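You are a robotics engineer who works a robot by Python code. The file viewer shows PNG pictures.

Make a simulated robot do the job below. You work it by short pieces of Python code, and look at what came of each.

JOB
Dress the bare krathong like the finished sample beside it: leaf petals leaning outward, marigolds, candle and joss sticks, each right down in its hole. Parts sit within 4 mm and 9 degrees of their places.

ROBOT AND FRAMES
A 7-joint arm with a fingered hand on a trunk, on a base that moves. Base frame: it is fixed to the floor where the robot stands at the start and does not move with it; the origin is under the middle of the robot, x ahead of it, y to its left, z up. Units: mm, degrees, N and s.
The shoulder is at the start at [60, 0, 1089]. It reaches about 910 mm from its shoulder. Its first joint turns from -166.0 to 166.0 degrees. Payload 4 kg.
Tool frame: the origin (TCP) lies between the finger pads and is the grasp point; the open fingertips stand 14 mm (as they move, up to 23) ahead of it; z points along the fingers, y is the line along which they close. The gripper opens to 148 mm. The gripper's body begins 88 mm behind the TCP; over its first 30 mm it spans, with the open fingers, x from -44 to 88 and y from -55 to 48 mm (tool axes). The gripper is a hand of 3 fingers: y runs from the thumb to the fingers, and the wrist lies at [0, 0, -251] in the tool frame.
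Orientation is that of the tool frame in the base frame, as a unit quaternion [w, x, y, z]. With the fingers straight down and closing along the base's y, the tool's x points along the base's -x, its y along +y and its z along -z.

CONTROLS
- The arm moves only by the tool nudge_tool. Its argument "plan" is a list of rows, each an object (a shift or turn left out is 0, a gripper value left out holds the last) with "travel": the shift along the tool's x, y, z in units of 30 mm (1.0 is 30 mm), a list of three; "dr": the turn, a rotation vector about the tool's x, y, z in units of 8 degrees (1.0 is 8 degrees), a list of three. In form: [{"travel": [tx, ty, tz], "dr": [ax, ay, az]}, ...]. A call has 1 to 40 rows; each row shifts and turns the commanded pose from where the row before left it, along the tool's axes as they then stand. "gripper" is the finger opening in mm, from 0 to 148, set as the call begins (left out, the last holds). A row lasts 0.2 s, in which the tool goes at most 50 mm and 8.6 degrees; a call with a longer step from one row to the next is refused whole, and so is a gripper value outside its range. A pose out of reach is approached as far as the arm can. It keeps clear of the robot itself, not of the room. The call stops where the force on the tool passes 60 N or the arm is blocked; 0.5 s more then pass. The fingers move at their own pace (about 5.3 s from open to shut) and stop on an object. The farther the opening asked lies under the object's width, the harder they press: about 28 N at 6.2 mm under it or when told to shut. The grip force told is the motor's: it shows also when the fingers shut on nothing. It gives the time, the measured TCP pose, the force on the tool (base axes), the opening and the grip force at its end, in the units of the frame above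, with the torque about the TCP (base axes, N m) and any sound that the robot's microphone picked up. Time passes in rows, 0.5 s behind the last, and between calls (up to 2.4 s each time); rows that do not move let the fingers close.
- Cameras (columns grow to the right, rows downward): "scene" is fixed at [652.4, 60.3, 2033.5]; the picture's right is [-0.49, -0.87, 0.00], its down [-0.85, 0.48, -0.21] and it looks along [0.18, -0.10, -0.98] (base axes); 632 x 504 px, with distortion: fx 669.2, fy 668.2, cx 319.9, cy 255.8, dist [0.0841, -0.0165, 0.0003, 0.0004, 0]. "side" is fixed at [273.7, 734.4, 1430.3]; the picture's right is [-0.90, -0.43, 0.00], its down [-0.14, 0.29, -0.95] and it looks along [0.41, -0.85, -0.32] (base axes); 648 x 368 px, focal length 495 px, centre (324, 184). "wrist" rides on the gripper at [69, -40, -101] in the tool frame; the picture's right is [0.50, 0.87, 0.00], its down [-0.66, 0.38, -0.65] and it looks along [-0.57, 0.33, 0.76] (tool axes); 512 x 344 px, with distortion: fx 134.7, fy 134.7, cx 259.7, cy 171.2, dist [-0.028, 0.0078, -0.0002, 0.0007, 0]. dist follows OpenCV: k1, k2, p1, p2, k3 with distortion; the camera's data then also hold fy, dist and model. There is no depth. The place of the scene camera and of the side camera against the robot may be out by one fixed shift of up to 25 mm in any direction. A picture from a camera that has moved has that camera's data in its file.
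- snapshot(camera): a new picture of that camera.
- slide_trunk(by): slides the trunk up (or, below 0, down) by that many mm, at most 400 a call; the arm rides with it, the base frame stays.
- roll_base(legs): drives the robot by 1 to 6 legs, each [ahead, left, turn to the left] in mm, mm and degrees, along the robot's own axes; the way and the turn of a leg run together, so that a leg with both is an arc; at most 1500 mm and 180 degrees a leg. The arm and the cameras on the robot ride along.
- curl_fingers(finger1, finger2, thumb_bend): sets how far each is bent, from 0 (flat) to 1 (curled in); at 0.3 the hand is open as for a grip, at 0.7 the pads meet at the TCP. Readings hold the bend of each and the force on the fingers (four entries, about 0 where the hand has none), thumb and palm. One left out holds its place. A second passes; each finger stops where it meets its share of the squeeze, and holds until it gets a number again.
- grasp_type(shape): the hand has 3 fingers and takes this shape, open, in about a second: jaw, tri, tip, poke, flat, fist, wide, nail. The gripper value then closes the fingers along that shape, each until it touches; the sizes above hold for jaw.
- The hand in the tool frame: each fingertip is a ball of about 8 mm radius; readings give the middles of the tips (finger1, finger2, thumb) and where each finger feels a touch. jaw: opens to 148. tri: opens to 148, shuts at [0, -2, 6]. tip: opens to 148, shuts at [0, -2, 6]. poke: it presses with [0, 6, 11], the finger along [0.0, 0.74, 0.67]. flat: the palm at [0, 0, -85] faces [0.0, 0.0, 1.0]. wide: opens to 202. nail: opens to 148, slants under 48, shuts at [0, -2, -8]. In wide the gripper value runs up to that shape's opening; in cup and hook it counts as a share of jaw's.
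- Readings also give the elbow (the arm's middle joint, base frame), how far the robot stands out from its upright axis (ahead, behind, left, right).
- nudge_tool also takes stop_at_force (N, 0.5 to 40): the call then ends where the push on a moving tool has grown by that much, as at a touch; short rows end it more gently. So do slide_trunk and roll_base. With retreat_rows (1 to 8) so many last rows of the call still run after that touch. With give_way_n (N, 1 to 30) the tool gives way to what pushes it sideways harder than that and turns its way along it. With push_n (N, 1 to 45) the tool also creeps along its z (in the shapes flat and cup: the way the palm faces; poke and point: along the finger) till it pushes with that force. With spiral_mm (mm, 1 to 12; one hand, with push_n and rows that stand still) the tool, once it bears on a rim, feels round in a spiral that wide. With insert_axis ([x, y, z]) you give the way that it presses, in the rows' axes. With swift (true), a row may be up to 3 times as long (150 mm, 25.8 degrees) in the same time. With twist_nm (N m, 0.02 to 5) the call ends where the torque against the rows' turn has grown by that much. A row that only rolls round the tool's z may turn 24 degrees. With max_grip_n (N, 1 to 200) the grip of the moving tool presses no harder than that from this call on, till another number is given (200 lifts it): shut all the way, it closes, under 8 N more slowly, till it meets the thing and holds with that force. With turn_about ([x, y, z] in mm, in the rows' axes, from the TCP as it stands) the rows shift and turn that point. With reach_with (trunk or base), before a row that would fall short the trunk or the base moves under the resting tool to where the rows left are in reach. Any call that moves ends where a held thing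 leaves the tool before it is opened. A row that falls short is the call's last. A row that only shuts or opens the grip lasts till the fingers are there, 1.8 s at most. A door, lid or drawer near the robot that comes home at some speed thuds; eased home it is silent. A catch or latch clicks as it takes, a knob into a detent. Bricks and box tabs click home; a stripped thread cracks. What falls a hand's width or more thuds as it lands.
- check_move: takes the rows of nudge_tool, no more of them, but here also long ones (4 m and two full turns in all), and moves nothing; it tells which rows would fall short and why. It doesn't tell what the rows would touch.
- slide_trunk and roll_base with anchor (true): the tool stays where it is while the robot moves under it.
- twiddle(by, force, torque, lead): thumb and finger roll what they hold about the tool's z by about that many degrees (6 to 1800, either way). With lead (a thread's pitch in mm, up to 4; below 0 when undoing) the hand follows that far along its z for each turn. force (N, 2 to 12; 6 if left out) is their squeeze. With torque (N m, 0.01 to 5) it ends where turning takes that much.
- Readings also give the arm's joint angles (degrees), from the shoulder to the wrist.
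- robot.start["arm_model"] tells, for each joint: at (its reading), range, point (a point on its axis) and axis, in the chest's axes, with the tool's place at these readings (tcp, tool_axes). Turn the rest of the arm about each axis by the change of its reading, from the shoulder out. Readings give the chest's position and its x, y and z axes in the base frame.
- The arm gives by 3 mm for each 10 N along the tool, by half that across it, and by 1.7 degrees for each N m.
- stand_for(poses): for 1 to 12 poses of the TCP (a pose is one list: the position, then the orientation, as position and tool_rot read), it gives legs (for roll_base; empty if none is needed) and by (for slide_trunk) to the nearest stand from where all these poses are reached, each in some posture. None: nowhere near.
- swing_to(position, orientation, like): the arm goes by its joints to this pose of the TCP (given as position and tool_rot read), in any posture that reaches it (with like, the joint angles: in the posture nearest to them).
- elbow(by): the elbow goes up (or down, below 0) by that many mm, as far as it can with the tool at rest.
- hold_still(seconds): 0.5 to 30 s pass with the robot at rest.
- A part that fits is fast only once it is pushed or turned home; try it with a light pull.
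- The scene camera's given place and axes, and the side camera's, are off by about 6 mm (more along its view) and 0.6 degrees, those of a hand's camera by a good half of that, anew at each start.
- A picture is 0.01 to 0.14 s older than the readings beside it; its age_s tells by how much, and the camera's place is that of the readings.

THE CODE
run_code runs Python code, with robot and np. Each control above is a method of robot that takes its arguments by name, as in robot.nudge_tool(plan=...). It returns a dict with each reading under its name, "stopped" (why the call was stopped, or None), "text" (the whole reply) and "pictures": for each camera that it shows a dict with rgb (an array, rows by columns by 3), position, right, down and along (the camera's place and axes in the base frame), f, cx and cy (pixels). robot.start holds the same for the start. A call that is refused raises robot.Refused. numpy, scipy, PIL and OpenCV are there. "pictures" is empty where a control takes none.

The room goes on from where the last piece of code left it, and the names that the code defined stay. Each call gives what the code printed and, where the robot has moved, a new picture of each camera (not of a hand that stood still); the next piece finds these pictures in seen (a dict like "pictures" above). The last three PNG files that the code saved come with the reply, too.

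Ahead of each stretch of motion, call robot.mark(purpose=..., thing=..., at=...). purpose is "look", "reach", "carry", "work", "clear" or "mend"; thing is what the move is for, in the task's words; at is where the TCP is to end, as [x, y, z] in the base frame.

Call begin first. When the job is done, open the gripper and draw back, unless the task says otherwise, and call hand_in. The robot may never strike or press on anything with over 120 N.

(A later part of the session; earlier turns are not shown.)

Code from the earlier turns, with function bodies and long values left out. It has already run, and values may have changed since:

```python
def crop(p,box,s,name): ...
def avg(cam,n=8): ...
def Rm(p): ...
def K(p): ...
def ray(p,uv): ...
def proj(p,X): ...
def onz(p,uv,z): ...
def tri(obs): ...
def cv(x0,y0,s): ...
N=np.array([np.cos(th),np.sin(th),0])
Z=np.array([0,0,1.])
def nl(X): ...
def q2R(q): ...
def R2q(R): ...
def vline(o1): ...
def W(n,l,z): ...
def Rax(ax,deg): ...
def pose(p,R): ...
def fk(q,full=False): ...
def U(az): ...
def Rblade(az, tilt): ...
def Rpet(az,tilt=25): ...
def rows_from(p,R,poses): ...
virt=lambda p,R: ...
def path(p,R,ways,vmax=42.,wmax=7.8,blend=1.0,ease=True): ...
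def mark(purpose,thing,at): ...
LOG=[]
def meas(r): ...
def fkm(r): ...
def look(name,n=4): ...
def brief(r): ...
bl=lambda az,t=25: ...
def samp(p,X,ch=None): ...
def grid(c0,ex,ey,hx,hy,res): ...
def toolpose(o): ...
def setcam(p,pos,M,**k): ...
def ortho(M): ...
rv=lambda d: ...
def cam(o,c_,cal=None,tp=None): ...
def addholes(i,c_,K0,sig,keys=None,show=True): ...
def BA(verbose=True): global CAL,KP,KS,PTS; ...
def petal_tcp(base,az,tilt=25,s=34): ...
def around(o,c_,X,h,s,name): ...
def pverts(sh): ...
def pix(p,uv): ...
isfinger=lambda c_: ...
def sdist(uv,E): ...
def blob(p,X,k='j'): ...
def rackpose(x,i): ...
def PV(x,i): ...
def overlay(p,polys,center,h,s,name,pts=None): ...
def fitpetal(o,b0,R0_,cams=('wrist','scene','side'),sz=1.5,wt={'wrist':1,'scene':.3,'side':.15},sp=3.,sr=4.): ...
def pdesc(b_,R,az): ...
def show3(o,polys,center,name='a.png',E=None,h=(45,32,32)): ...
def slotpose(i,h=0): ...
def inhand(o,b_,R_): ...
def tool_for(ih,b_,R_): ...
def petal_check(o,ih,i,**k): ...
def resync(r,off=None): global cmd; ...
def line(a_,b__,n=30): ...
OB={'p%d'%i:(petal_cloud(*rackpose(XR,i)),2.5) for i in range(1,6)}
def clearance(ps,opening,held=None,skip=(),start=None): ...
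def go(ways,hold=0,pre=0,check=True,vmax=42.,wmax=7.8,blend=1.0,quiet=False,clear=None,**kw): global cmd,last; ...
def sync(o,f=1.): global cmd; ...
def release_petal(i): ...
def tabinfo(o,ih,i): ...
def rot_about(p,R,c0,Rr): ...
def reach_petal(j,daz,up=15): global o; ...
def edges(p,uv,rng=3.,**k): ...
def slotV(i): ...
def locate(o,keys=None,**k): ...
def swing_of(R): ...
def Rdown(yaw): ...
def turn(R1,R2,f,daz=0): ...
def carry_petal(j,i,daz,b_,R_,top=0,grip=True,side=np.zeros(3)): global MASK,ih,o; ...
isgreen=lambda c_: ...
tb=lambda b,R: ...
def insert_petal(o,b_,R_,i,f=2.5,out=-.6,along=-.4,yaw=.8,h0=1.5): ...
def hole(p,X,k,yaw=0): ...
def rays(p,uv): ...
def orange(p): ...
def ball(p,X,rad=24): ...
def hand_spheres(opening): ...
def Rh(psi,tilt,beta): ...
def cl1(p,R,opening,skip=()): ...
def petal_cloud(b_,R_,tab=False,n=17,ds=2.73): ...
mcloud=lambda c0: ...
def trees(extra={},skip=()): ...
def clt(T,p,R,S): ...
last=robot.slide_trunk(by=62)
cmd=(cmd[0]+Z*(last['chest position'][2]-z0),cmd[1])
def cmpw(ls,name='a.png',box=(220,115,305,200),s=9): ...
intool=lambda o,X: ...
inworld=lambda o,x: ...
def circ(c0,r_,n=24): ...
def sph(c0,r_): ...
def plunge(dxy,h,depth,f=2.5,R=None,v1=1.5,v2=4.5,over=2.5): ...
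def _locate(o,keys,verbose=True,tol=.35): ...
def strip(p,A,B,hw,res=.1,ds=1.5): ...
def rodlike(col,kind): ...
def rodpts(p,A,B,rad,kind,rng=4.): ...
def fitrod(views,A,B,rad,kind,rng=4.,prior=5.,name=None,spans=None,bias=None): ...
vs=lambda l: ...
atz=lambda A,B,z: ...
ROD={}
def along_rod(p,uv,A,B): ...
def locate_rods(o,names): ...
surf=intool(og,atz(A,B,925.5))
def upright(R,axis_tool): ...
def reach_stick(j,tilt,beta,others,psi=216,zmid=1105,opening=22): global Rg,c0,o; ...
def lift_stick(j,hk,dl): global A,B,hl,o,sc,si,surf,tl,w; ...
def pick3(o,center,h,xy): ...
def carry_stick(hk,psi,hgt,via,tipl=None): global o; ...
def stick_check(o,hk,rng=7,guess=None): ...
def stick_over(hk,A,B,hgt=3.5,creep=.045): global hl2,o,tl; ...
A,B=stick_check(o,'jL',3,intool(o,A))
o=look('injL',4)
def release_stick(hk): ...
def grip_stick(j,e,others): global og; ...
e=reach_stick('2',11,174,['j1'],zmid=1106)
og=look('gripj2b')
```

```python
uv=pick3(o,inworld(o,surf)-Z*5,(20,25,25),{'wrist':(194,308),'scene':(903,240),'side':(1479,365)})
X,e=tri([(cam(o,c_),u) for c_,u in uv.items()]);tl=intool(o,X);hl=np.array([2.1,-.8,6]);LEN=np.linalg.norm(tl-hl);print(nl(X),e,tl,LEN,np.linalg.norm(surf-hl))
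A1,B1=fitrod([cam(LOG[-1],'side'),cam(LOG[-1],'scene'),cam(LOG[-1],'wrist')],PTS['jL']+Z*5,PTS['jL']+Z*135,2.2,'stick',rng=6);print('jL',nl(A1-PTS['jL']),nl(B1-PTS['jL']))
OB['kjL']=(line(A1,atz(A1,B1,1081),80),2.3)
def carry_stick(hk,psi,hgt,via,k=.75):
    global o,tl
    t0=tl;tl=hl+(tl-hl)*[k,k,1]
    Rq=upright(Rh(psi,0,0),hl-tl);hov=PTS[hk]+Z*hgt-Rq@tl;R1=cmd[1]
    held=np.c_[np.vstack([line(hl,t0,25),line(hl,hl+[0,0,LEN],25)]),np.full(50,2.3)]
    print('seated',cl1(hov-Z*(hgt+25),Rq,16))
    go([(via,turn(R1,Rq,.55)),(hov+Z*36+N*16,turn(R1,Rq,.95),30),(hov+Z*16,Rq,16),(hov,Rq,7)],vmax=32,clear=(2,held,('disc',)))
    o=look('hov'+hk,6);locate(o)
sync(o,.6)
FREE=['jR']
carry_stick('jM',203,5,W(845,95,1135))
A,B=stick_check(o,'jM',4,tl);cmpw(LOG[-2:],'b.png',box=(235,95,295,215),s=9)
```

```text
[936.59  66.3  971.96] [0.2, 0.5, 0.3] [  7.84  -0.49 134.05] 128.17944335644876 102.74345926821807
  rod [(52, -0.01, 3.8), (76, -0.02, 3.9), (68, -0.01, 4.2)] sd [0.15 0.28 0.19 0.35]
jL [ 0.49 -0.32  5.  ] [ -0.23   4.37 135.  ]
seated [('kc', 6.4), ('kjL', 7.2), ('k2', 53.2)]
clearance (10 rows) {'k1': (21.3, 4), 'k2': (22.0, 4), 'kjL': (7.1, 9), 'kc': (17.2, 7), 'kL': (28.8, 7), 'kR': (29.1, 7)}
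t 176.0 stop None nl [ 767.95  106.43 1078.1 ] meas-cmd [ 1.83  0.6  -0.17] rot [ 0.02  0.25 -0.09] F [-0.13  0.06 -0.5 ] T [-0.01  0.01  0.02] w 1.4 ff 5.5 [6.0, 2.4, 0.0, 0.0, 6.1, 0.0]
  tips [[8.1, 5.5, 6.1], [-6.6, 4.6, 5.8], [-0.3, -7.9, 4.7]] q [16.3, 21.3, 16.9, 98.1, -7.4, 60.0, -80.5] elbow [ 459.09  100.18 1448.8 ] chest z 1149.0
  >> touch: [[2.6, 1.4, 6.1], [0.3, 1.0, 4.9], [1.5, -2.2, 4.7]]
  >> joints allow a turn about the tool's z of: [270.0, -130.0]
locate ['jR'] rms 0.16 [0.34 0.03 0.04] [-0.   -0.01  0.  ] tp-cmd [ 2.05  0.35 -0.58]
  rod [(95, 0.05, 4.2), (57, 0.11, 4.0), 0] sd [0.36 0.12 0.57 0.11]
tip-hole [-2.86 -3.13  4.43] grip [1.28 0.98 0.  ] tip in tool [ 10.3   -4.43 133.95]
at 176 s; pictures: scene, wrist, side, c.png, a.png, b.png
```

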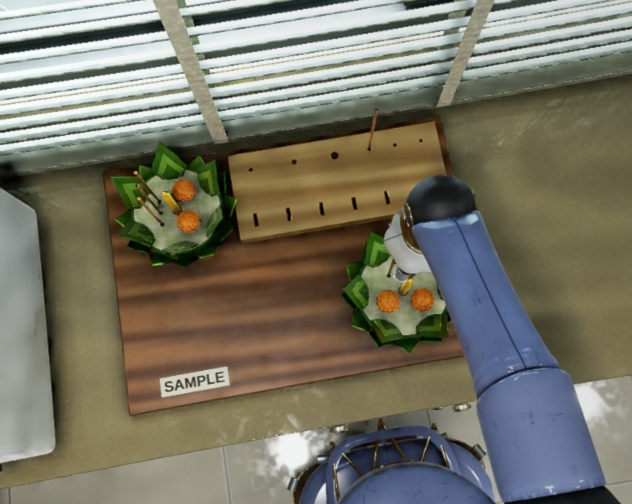

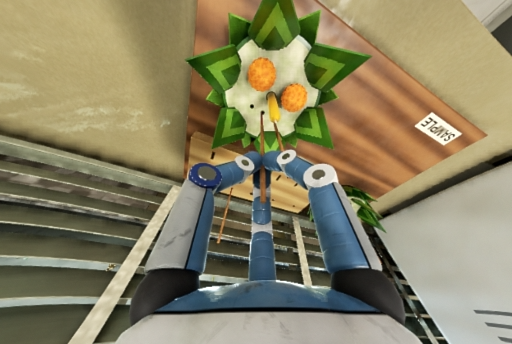

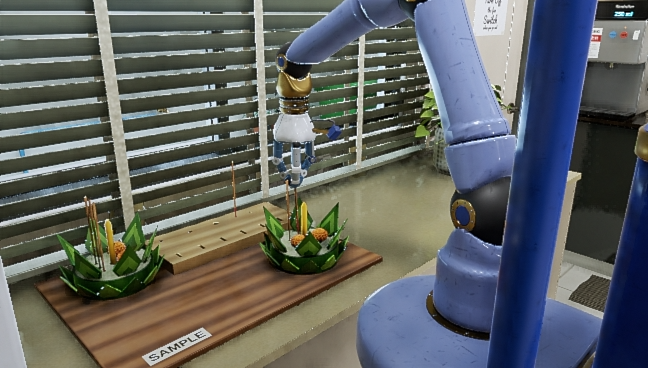

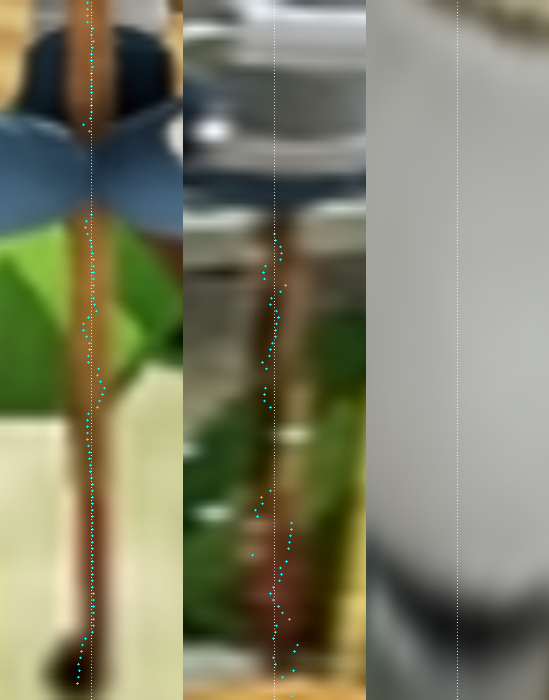

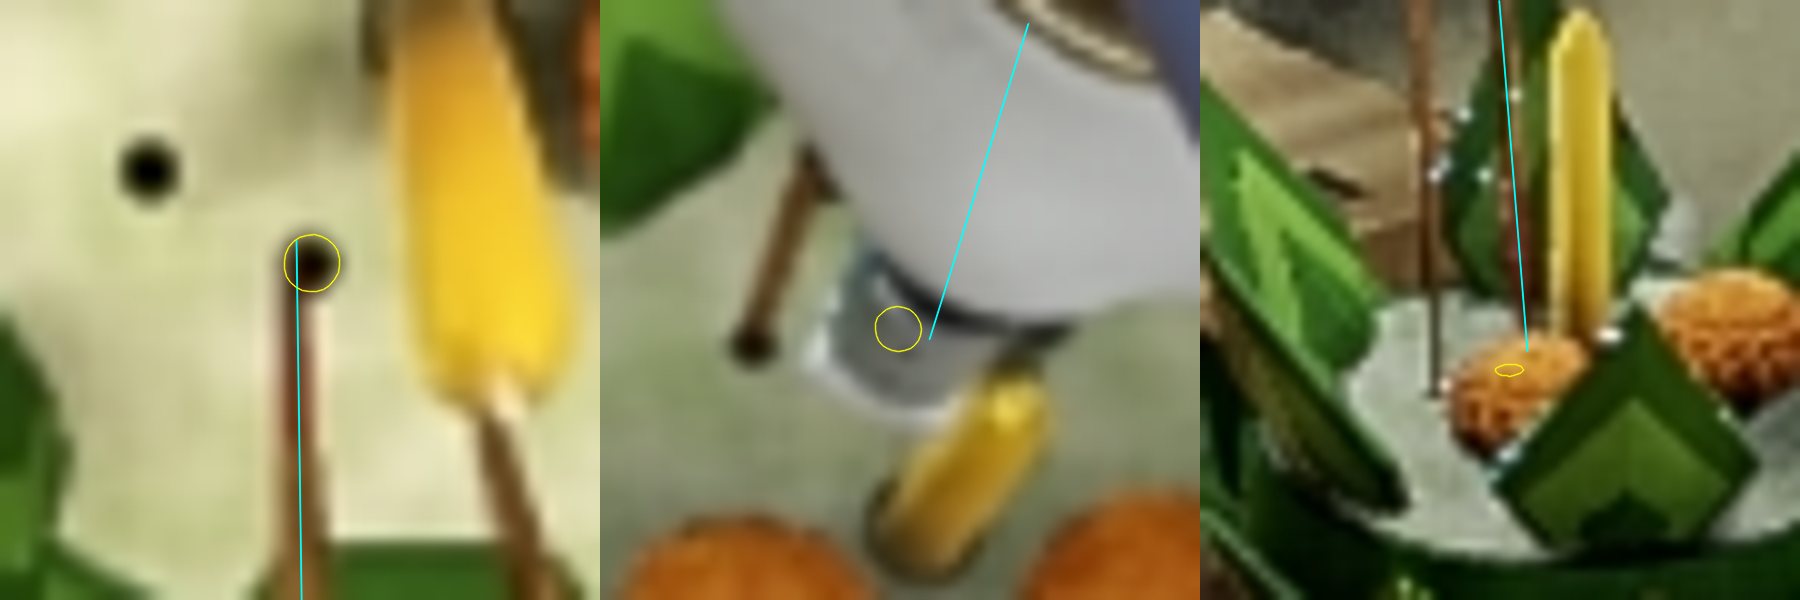

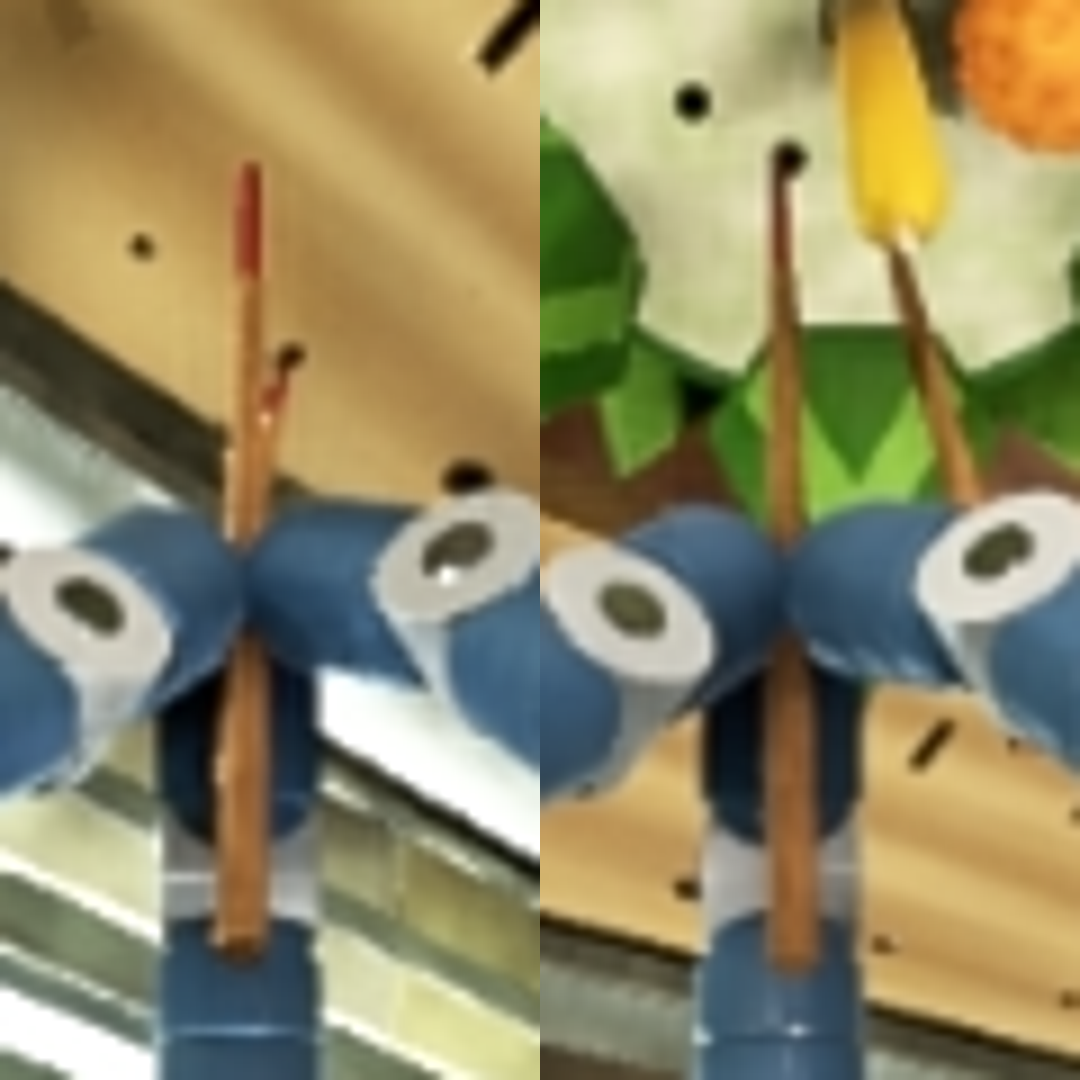

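```python
A,B=stick_over('jM',A,B,hgt=3.,creep=-.04) if False else (A,B)
H_=atz(A,B,inworld(o,hl)[2]);tl=intool(o,A);hl2=intool(o,H_);off=o['tp'][0]-cmd[0]
Rq=upright(cmd[1],hl2-tl);p=PTS['jM']+Z*3-Rq@tl-off*.8
go([(p,Rq,3)],wmax=2.5,blend=.6)
o=look('overjM',6);locate(o);A,B=stick_check(o,'jM',3,tl);cmpw(LOG[-3:],'b.png',box=(245,100,285,210),s=10)
```

```text
t 176.8 stop None nl [ 763.73  105.47 1078.7 ] meas-cmd [0.8  1.11 1.74] rot [-0.11 -0.12 -0.05] F [-0.19 -0.07  0.  ] T [-0.03 -0.01 -0.01] w 1.4 ff 5.4 [6.0, 2.3, 0.1, 0.0, 6.0, 0.1]
  tips [[8.1, 5.5, 6.1], [-6.6, 4.6, 5.8], [-0.3, -7.9, 4.7]] q [18.5, 19.0, 17.5, 101.6, -4.7, 55.9, -83.1] elbow [ 446.15   96.89 1455.3 ] chest z 1149.0
  >> touch: [[3.3, 1.1, 6.0], [-0.4, 1.6, 4.8], [1.1, -1.8, 4.7]]
  >> joints allow a turn about the tool's z of: [270.0, -130.0]
locate ['jR'] rms 0.21 [ 0.28 -0.36  0.03] [-0.01 -0.    0.  ] tp-cmd [1.58 1.1  1.18]
  rod [(93, 0.02, 4.0), (29, 0.08, 3.4), 0] sd [1.31 0.15 1.19 0.14]
tip-hole [1.62 0.99 4.64] grip [1.16 0.88 0.  ] tip in tool [  8.91  -3.87 134.07]
at 177 s; pictures: scene, wrist, side, c.png, a.png, b.png
```

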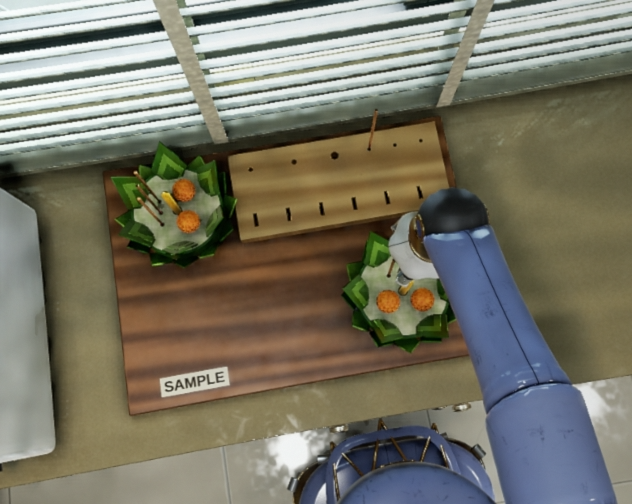

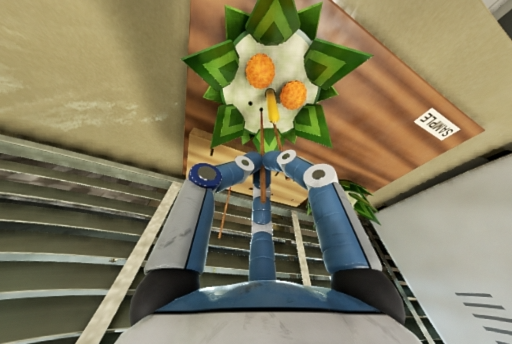

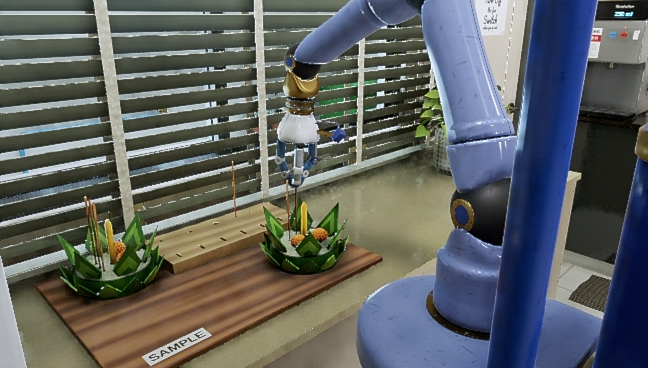

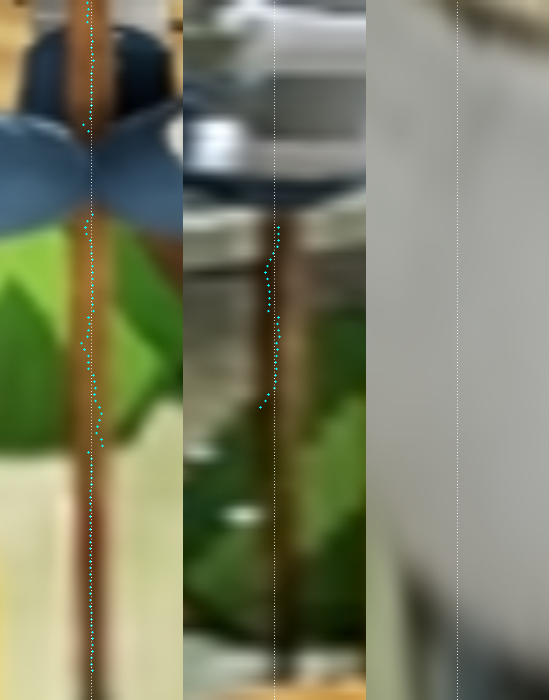

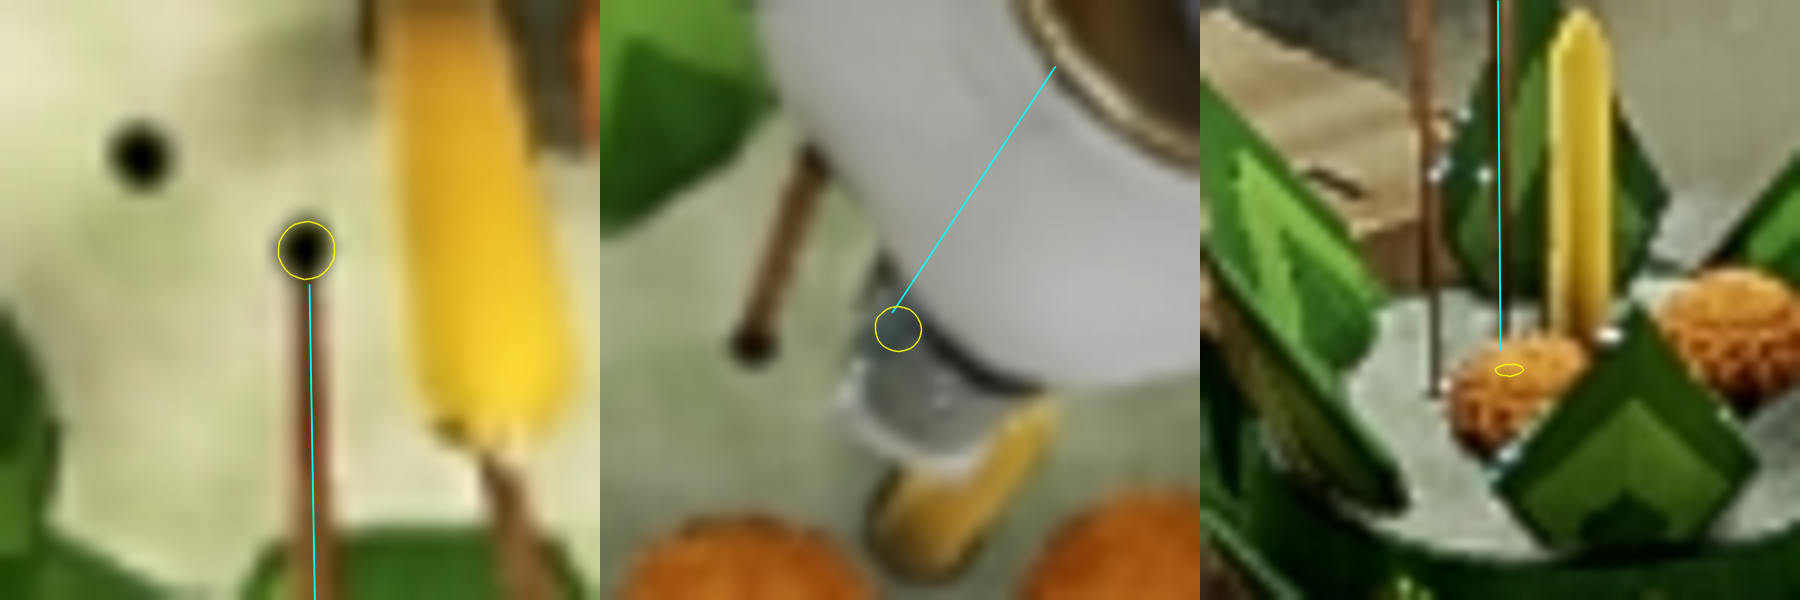

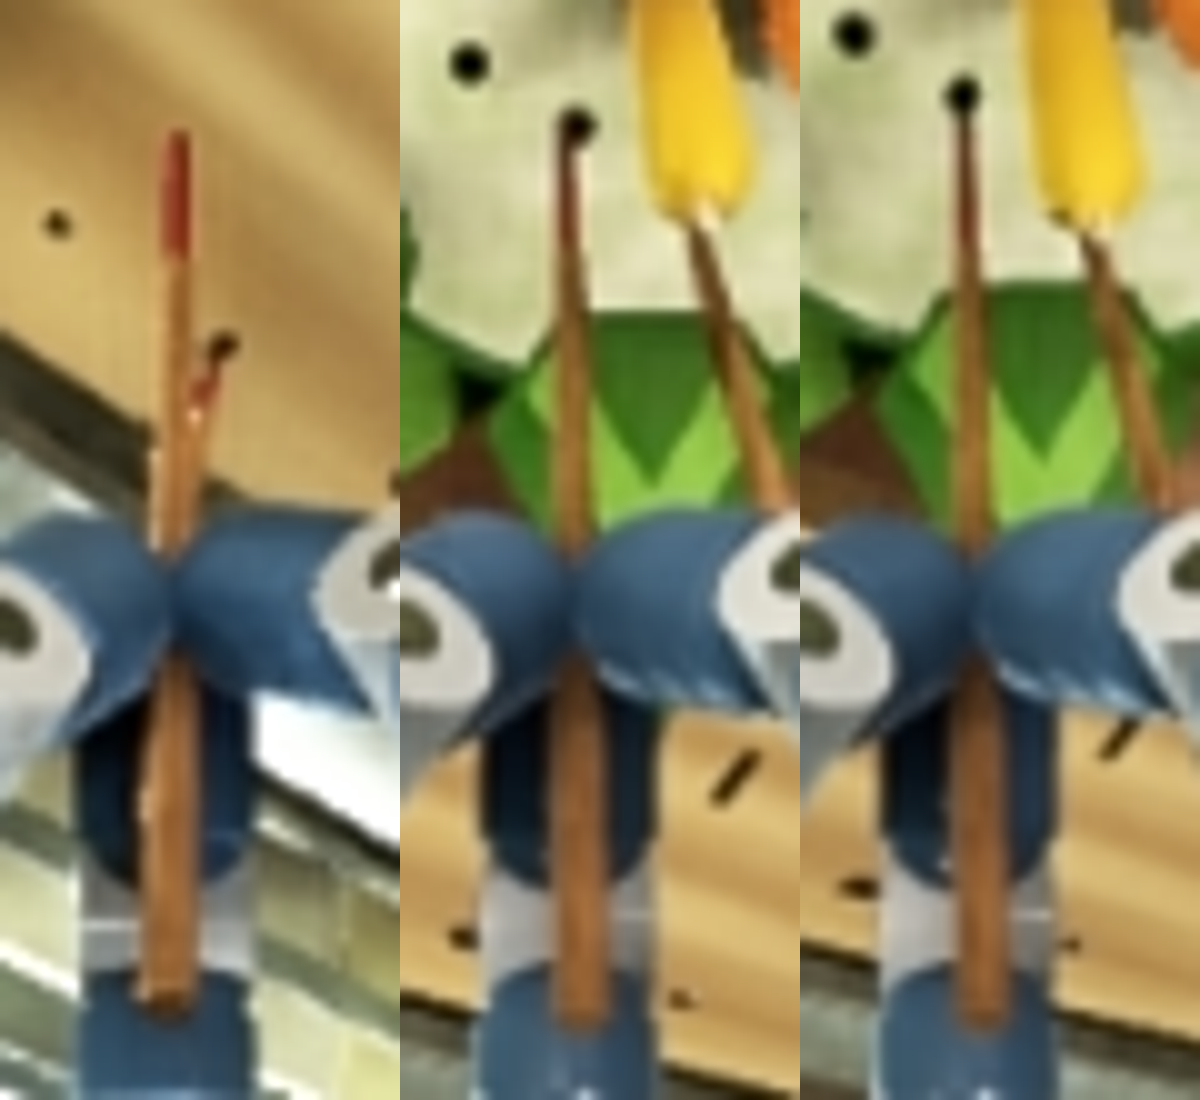

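```python
plunge(W(-0.7,-0.65,0),4.6,25,f=2,over=2)
o=look('injM');locate(o);show3(o,[(circ(PTS['jM'],3.1),(255,255,0))],PTS['jM']+Z*15,h=(20,25,30))
```

```text
t 180.2 stop stopped in row 13: the force on the tool changed by as much as was asked; the commanded pose now lies on the row's line, as far along as the tool got nl [ 761.66  102.62 1046.5 ] meas-cmd [-0.57 -1.09  1.14] rot [-0.06  0.1  -0.05] F [ 0.79 -0.14  1.7 ] T [ 0.02 -0.02 -0.04] w 2.3 ff 6.5 [6.8, 2.9, 0.0, 0.0, 6.9, 0.1]
  tips [[8.1, 5.5, 6.1], [-5.7, 2.8, 4.9], [-0.3, -7.9, 4.7]] q [18.3, 21.0, 17.1, 104.7, -5.5, 50.9, -82.7] elbow [ 456.04   95.29 1451.3 ] chest z 1149.0
  >> touch: [[2.5, 0.4, 6.2], [0.1, 1.1, 5.1], [1.2, -1.6, 5.0]]
  >> joints allow a turn about the tool's z of: [310.0, -130.0]
  >> stopped in row 13: the force on the tool changed by as much as was asked; the commanded pose now lies on the row's line, as far along as the tool got
tip depth 26.8 of 25.0
locate ['jR'] rms 0.08 [-0.17  0.05 -0.02] [ 0.  0. -0.] tp-cmd [0.22 0.22 0.03]
at 180 s; pictures: scene, wrist, side, a.png
```

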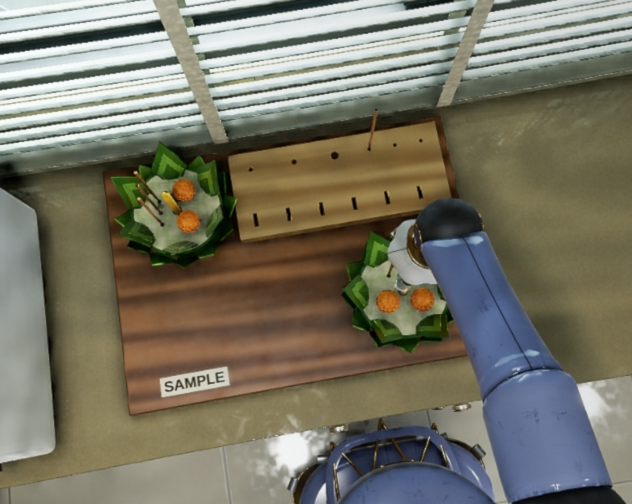

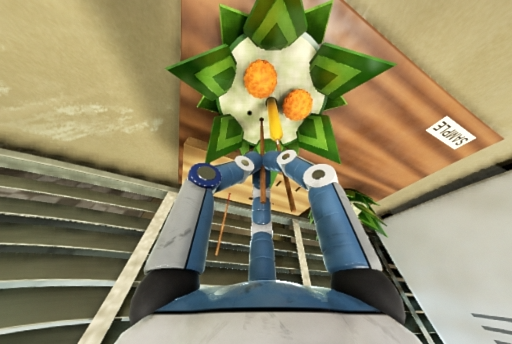

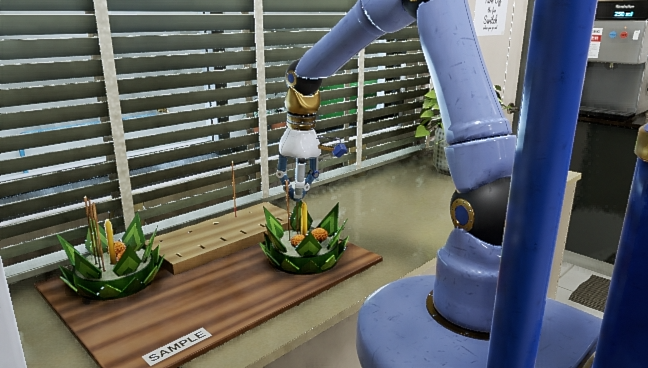

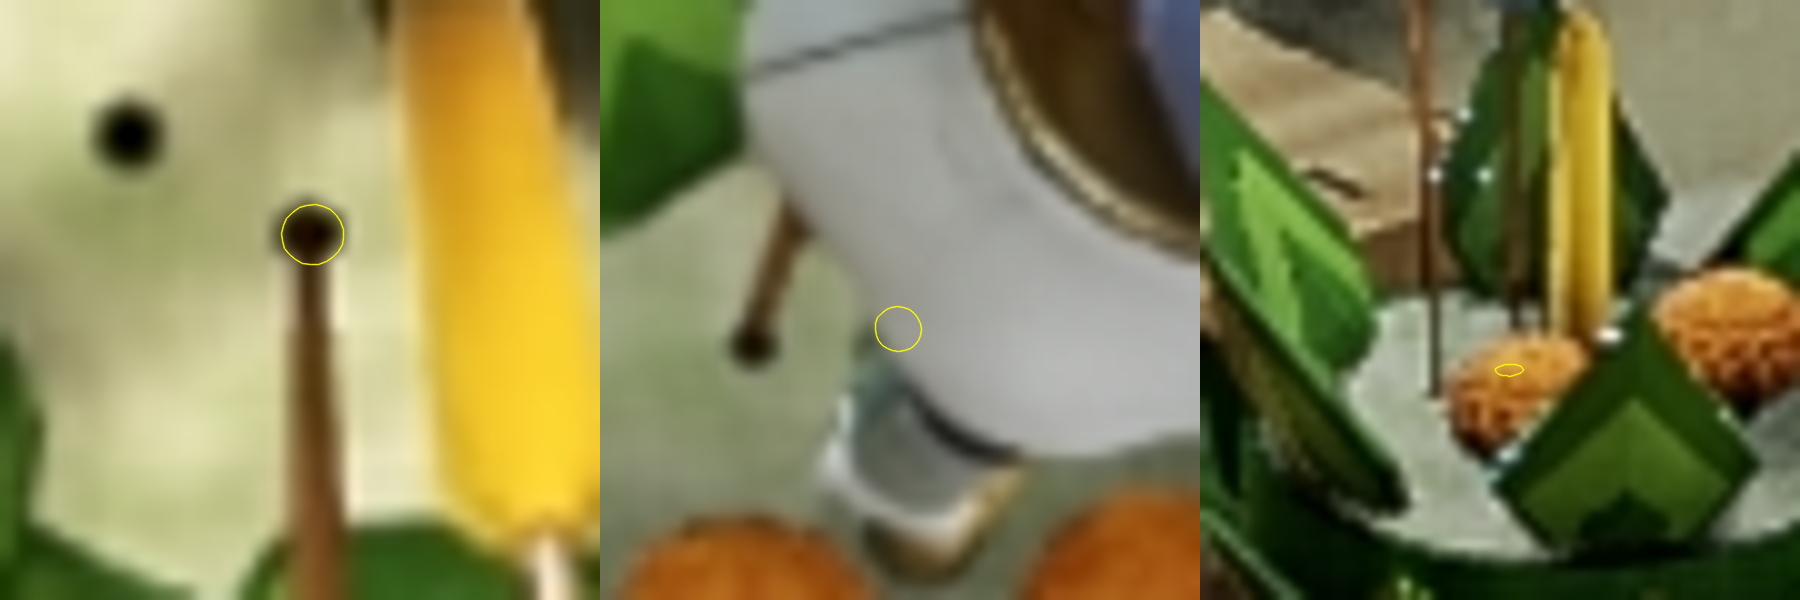

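```python
sync(o,.6);release_stick('jM')
o=look('reljM');print(nl(cmd[0]))
show3(o,[(np.array([PTS['jM'],PTS['jM']+Z*142]),(0,255,255)),(np.array([PTS['jL'],PTS['jL']+Z*142]),(0,255,255))],PTS['jM']+Z*70,h=(50,50,60))
print({k:nl(v) for k,v in PTS.items()})
```

```text
[ 763.36  103.84 1106.8 ]
{'boardFR': array([620.16, -23.59, 894.67]), 'candle_base': array([989.73, 170.92, 924.55]), 'candle_top': array([ 989.47,  171.55, 1017.73]), 'j1base': array([989.45, 111.37, 925.05]), 'j1top': array([ 994.28,  108.39, 1068.15]), 'j2base': array([988.5 ,  66.64, 925.9 ]), 'j2top': array([ 989.01,   60.92, 1067.53]), 'j3base': array([987.63,  21.66, 927.21]), 'j3top': array([ 992.24,   18.43, 1068.51]), 'm1': array([990.5 , 316.25, 942.47]), 'm2': array([990.54, 241.42, 942.14]), 'p1': array([902.07, 282.96, 994.47]), 'p2': array([902.84, 226.76, 993.04]), 'p3': array([901.96, 170.95, 993.68]), 'p4': array([899.79, 116.8 , 995.99]), 'p4b': array([928.61, 143.93, 944.94]), 'p4f': array([870.74, 143.43, 945.9 ]), 'p5': array([898.62,  59.33, 995.23]), 'p5b': array([928.41,  88.26, 943.09]), 'p5f': array([870.41,  87.68, 945.25]), 'p6': array([898.46,   3.71, 994.3 ]), 'p6b': array([928.04,  32.27, 942.79]), 'p6f': array([869.7 ,  32.57, 946.18]), 'rackFL': array([873.03, 351.8 , 925.59]), 'rackFR': array([869.21,  -6.76, 922.37]), 'candle': array([737.3 , 107.87, 939.08]), 'jL': array([766.1 , 125.15, 939.08]), 'jM': array([764.14, 105.26, 939.08]), 'jR': array([762.32,  85.31, 939.08]), 'mL': array([722.08, 136.53, 939.08]), 'mR': array([716.67,  82.83, 939.08]), 's0': array([731.26,  48.34, 939.08]), 's1': array([785.82,  72.99, 939.08]), 's2': array([791.75, 132.57, 939.08]), 's3': array([743.12, 167.49, 939.08]), 's4': array([688.56, 142.84, 939.08]), 's5': array([682.63,  83.26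, 939.08])}
at 182 s; pictures: scene, wrist, side, a.png
```

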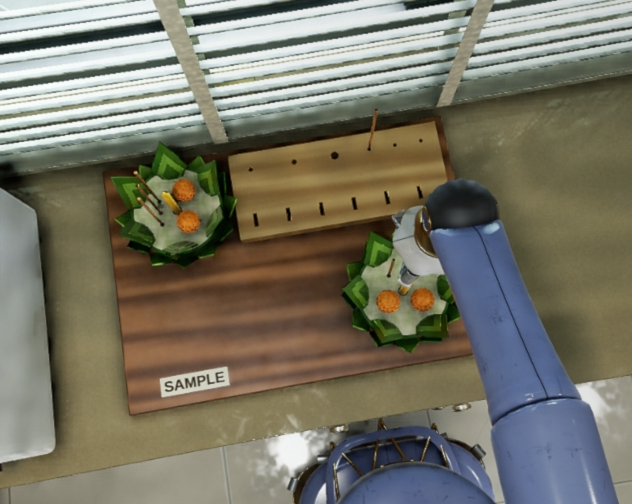

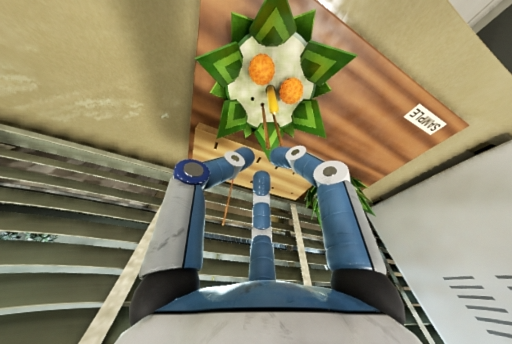

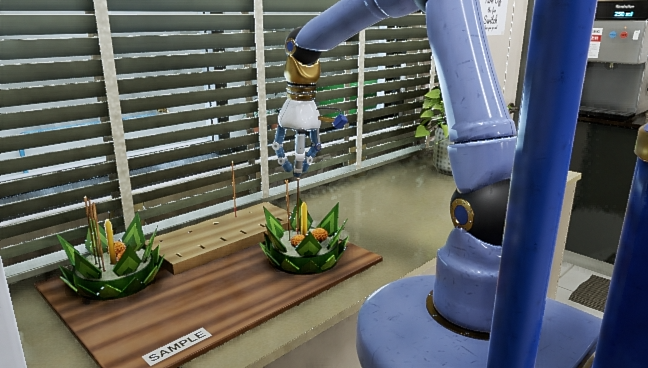

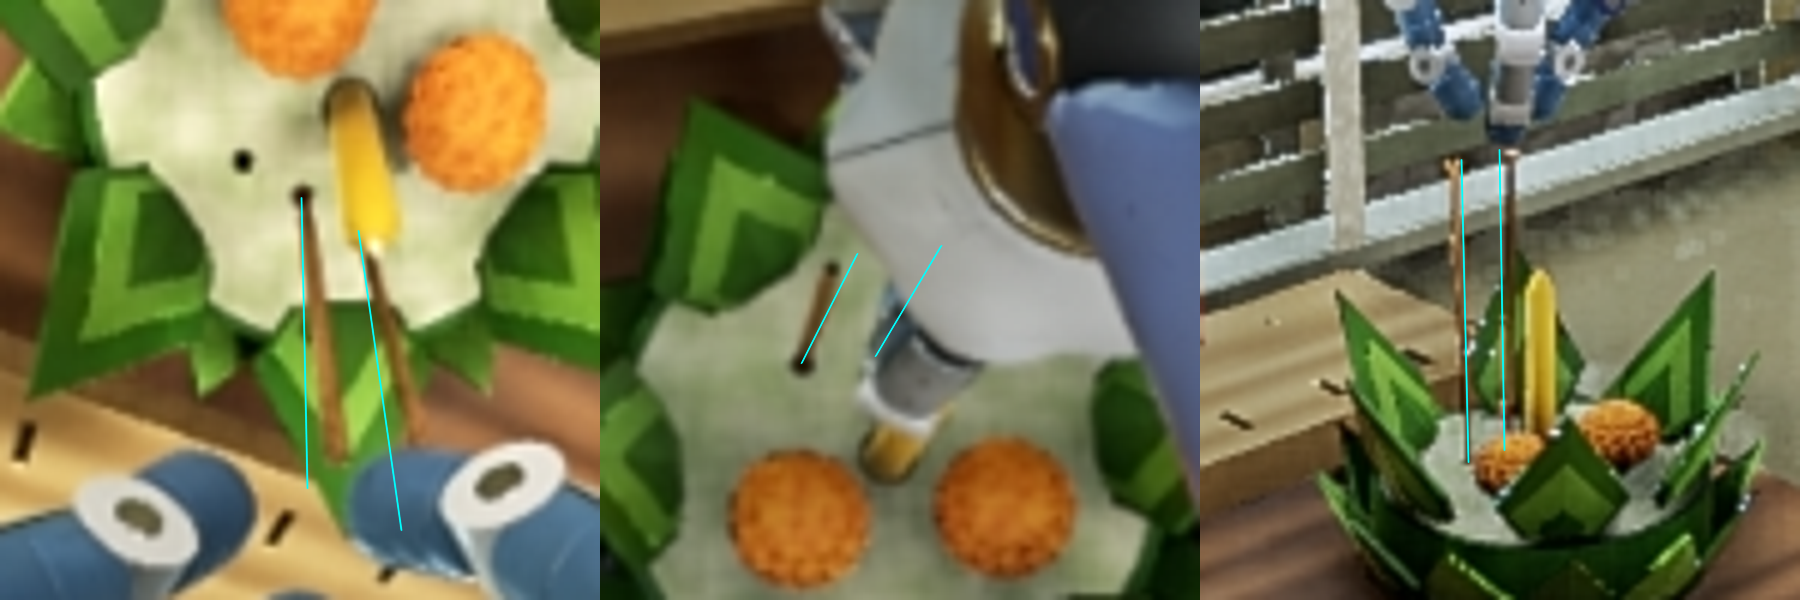

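```python
locate(o)
for k,d in (('jM',W(-4,4,0)),('jL',W(0,5,0))):
    A_,B_=fitrod([cam(o,'wrist'),cam(o,'side')],PTS[k]+Z*20,PTS[k]+Z*138+d,2.1,'stick',name='b.png',rng=5,prior=3)
    print(k,nl(A_-PTS[k]),nl(B_-PTS[k]))
    ROD['k'+k]=(A_,B_)
    OB['k'+k]=(line(PTS[k],atz(A_,B_,PTS[k][2]+142),80),2.3)
e=reach_stick('1',11.5,178,[],zmid=1106)
```

```text
locate ['jR'] rms 0.21 [ 0.37 -0.23  0.04] [-0.01 -0.01  0.  ] tp-cmd [ 0.44 -0.78 -0.38]
  rod [(79, 0.01, 4.1), (21, 0.06, 3.5)] sd [0.47 0.15 0.36 0.15]
jM [-3.13 -0.81 20.  ] [ -7.7    1.52 138.  ]
  rod [(61, -0.02, 4.0), (49, -0.0, 3.9)] sd [0.37 0.21 0.44 0.29]
jL [-0.78  1.09 20.  ] [ -3.72   6.27 138.  ]
clearance (10 rows) {'kjL': (13.5, 0), 'kjM': (10.0, 0), 'j1': (5.6, 6), 'blind': (9.0, 9)}
t 184.9 stop None nl [ 993.34  107.66 1031.5 ] meas-cmd [ 1.52 -1.44 -2.88] rot [-0.08 -0.    0.11] F [ 0.01 -0.32 -0.3 ] T [-0.01  0.01  0.02] w 22.3 ff 0.1 [0.1, 0.0, 0.1, 0.1, 0.0, 0.0]
  tips [[16.1, 10.7, 6.5], [-17.1, 10.2, 5.8], [-0.2, -18.5, 6.1]] q [6.7, 61.1, 16.4, 36.7, -15.4, 71.9, -93.4] elbow [ 616.76  105.56 1279.9 ] chest z 1149.0
  >> joints allow a turn about the tool's z of: [280.0, -80.0]
locate_rods [('j1', 70, np.float64(0.04))] [-0.2   0.37  0.  ] tp-cmd [ 1.64  0.22 -1.49]
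stick-centre [-1.64 -0.21  1.49]
  rod [(70, 0.01, 4.3), (20, -0.35, 3.2)] sd [0.74 0.16 0.85 0.17]
[-0.86  0.17  1.49]
at 185 s; pictures: scene, wrist, side, b.png, a.png
```

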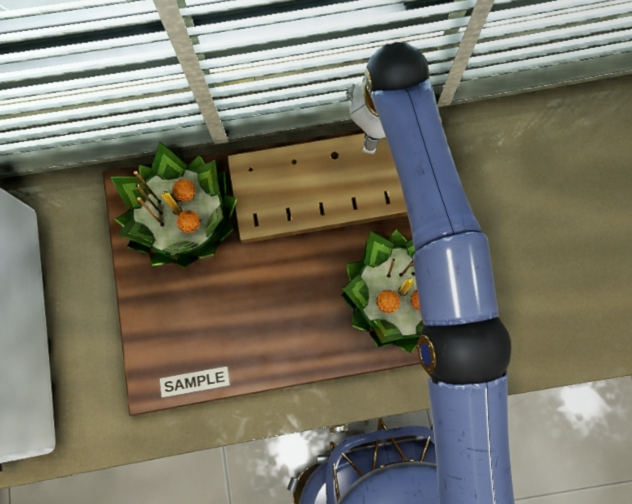

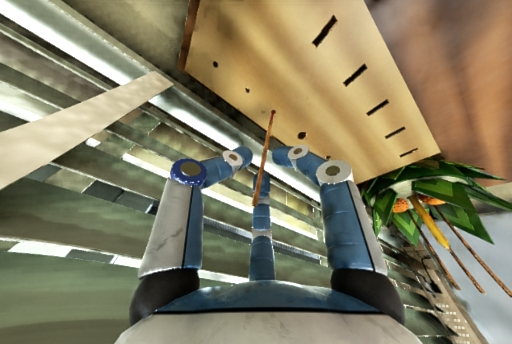

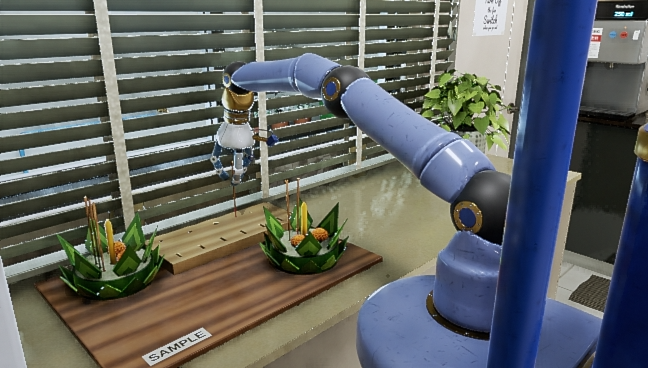

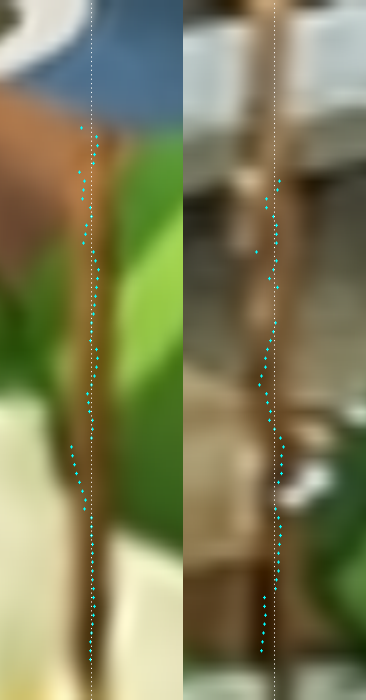

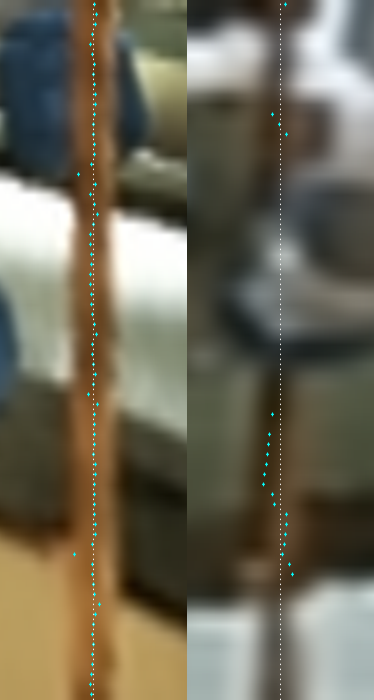

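```python
j='1'
d=(atz(*ROD['j'+j],925.5)-inworld(o,[0,0,6]))*[.8,.8,0]+Z*e[2]*.8-N*.2
print(nl(d))
go([(cmd[0]+d,cmd[1])],blend=.2,hold=9,gripper=0,max_grip_n=7)
og=look('gripj'+j);locate_rods(og,[])
print(last['finger forces'])
cmpw([o,og],'b.png',box=(235,95,295,215),s=7)
```

```text
[-3.6   1.41  1.19]
t 187.2 stop None nl [ 989.14  110.85 1035.1 ] meas-cmd [ 0.92  0.34 -0.47] rot [-0.08 -0.    0.11] F [-0.13  0.06  0.3 ] T [-0.02  0.03  0.02] w 3.2 ff 4.5 [2.6, 4.3, 0.0, 0.1, 4.4, 0.1]
  tips [[5.4, 2.4, 5.5], [-7.5, 5.0, 4.6], [-0.1, -8.7, 5.5]] q [7.0, 59.4, 16.5, 39.9, -15.4, 70.6, -92.9] elbow [ 612.88  104.51 1290.3 ] chest z 1149.0
  >> mean force: [0.01, 0.14, 0.1]
  >> touch: [[-0.1, -0.5, 6.9], [-3.6, 0.7, 5.7], [-0.3, -3.6, 6.0]]
  >> joints allow a turn about the tool's z of: [280.0, -80.0]
locate_rods [] [0. 0. 0.] tp-cmd [ 1.43  1.08 -0.7 ]
[2.6, 4.3, 0.0, 0.1, 4.4, 0.1]
at 187 s; pictures: scene, wrist, side, b.png
```

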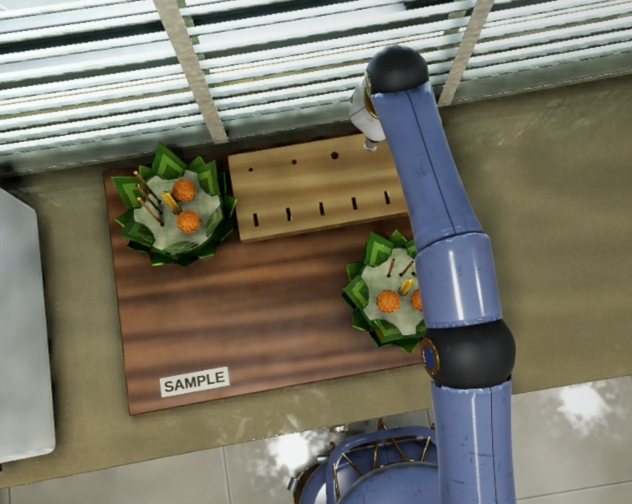

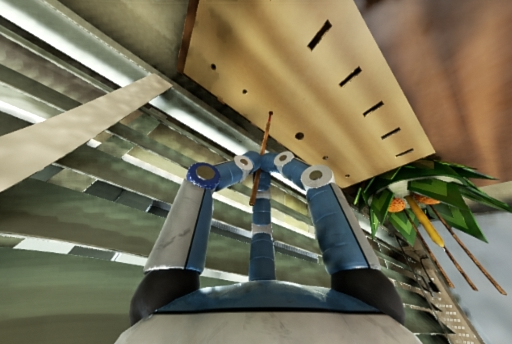

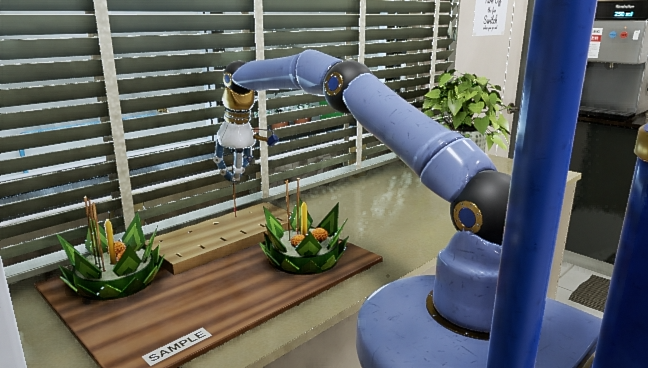

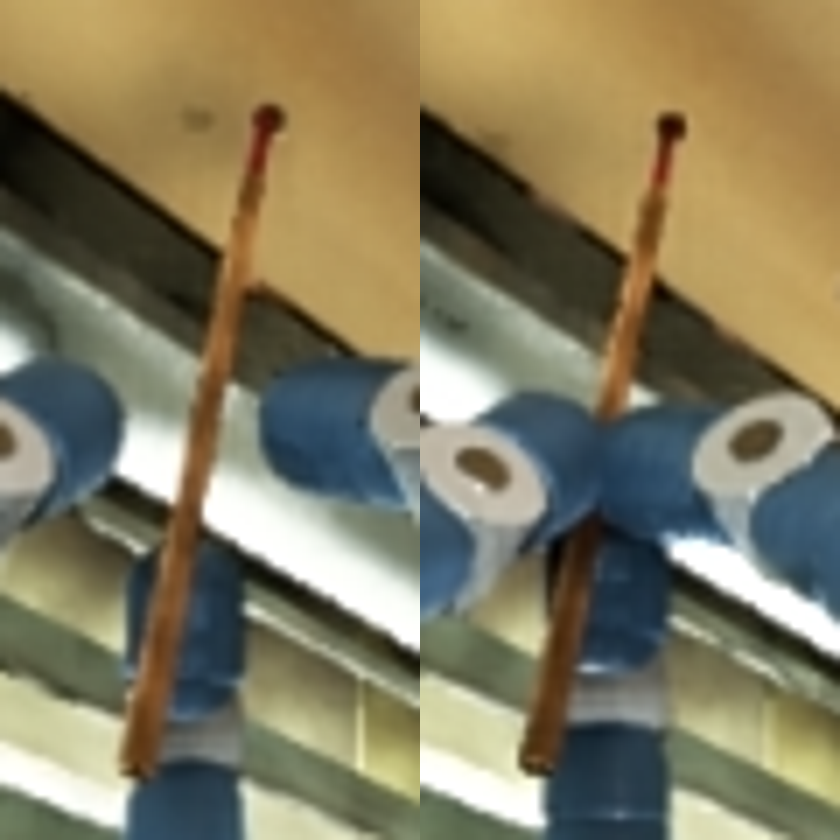

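```python
lift_stick('1','jR',-10)
```

```text
clearance (8 rows) {'blind': (17.7, 3)}
t 189.2 stop None nl [ 919.15   99.45 1100.4 ] meas-cmd [ 0.93 -1.06 -3.17] rot [-0.11 -0.23  0.12] F [-0.48  0.15  0.4 ] T [0.02 0.03 0.01] w 4.4 ff 4.6 [2.1, 5.0, 0.0, 0.0, 5.0, 0.1]
  tips [[5.4, 2.4, 5.5], [-8.2, 3.3, 4.0], [-0.1, -8.7, 5.5]] q [12.8, 39.6, 18.0, 65.4, -13.0, 65.1, -92.3] elbow [ 542.92   87.61 1387.  ] chest z 1149.0
  >> touch: [[0.6, 0.4, 5.5], [-4.1, 0.5, 4.7], [-1.6, -2.4, 4.9]]
  >> joints allow a turn about the tool's z of: [290.0, -90.0]
  rod [(91, 0.02, 3.9), (52, 0.2, 4.1), (23, -0.17, 3.6)] sd [0.18 0.09 0.38 0.12]
moved at surface mark [7.4  4.24 0.  ] at grip [ 2.87 -0.37  0.  ]
at 189 s; pictures: scene, wrist, side, c.png, a.png, b.png
```

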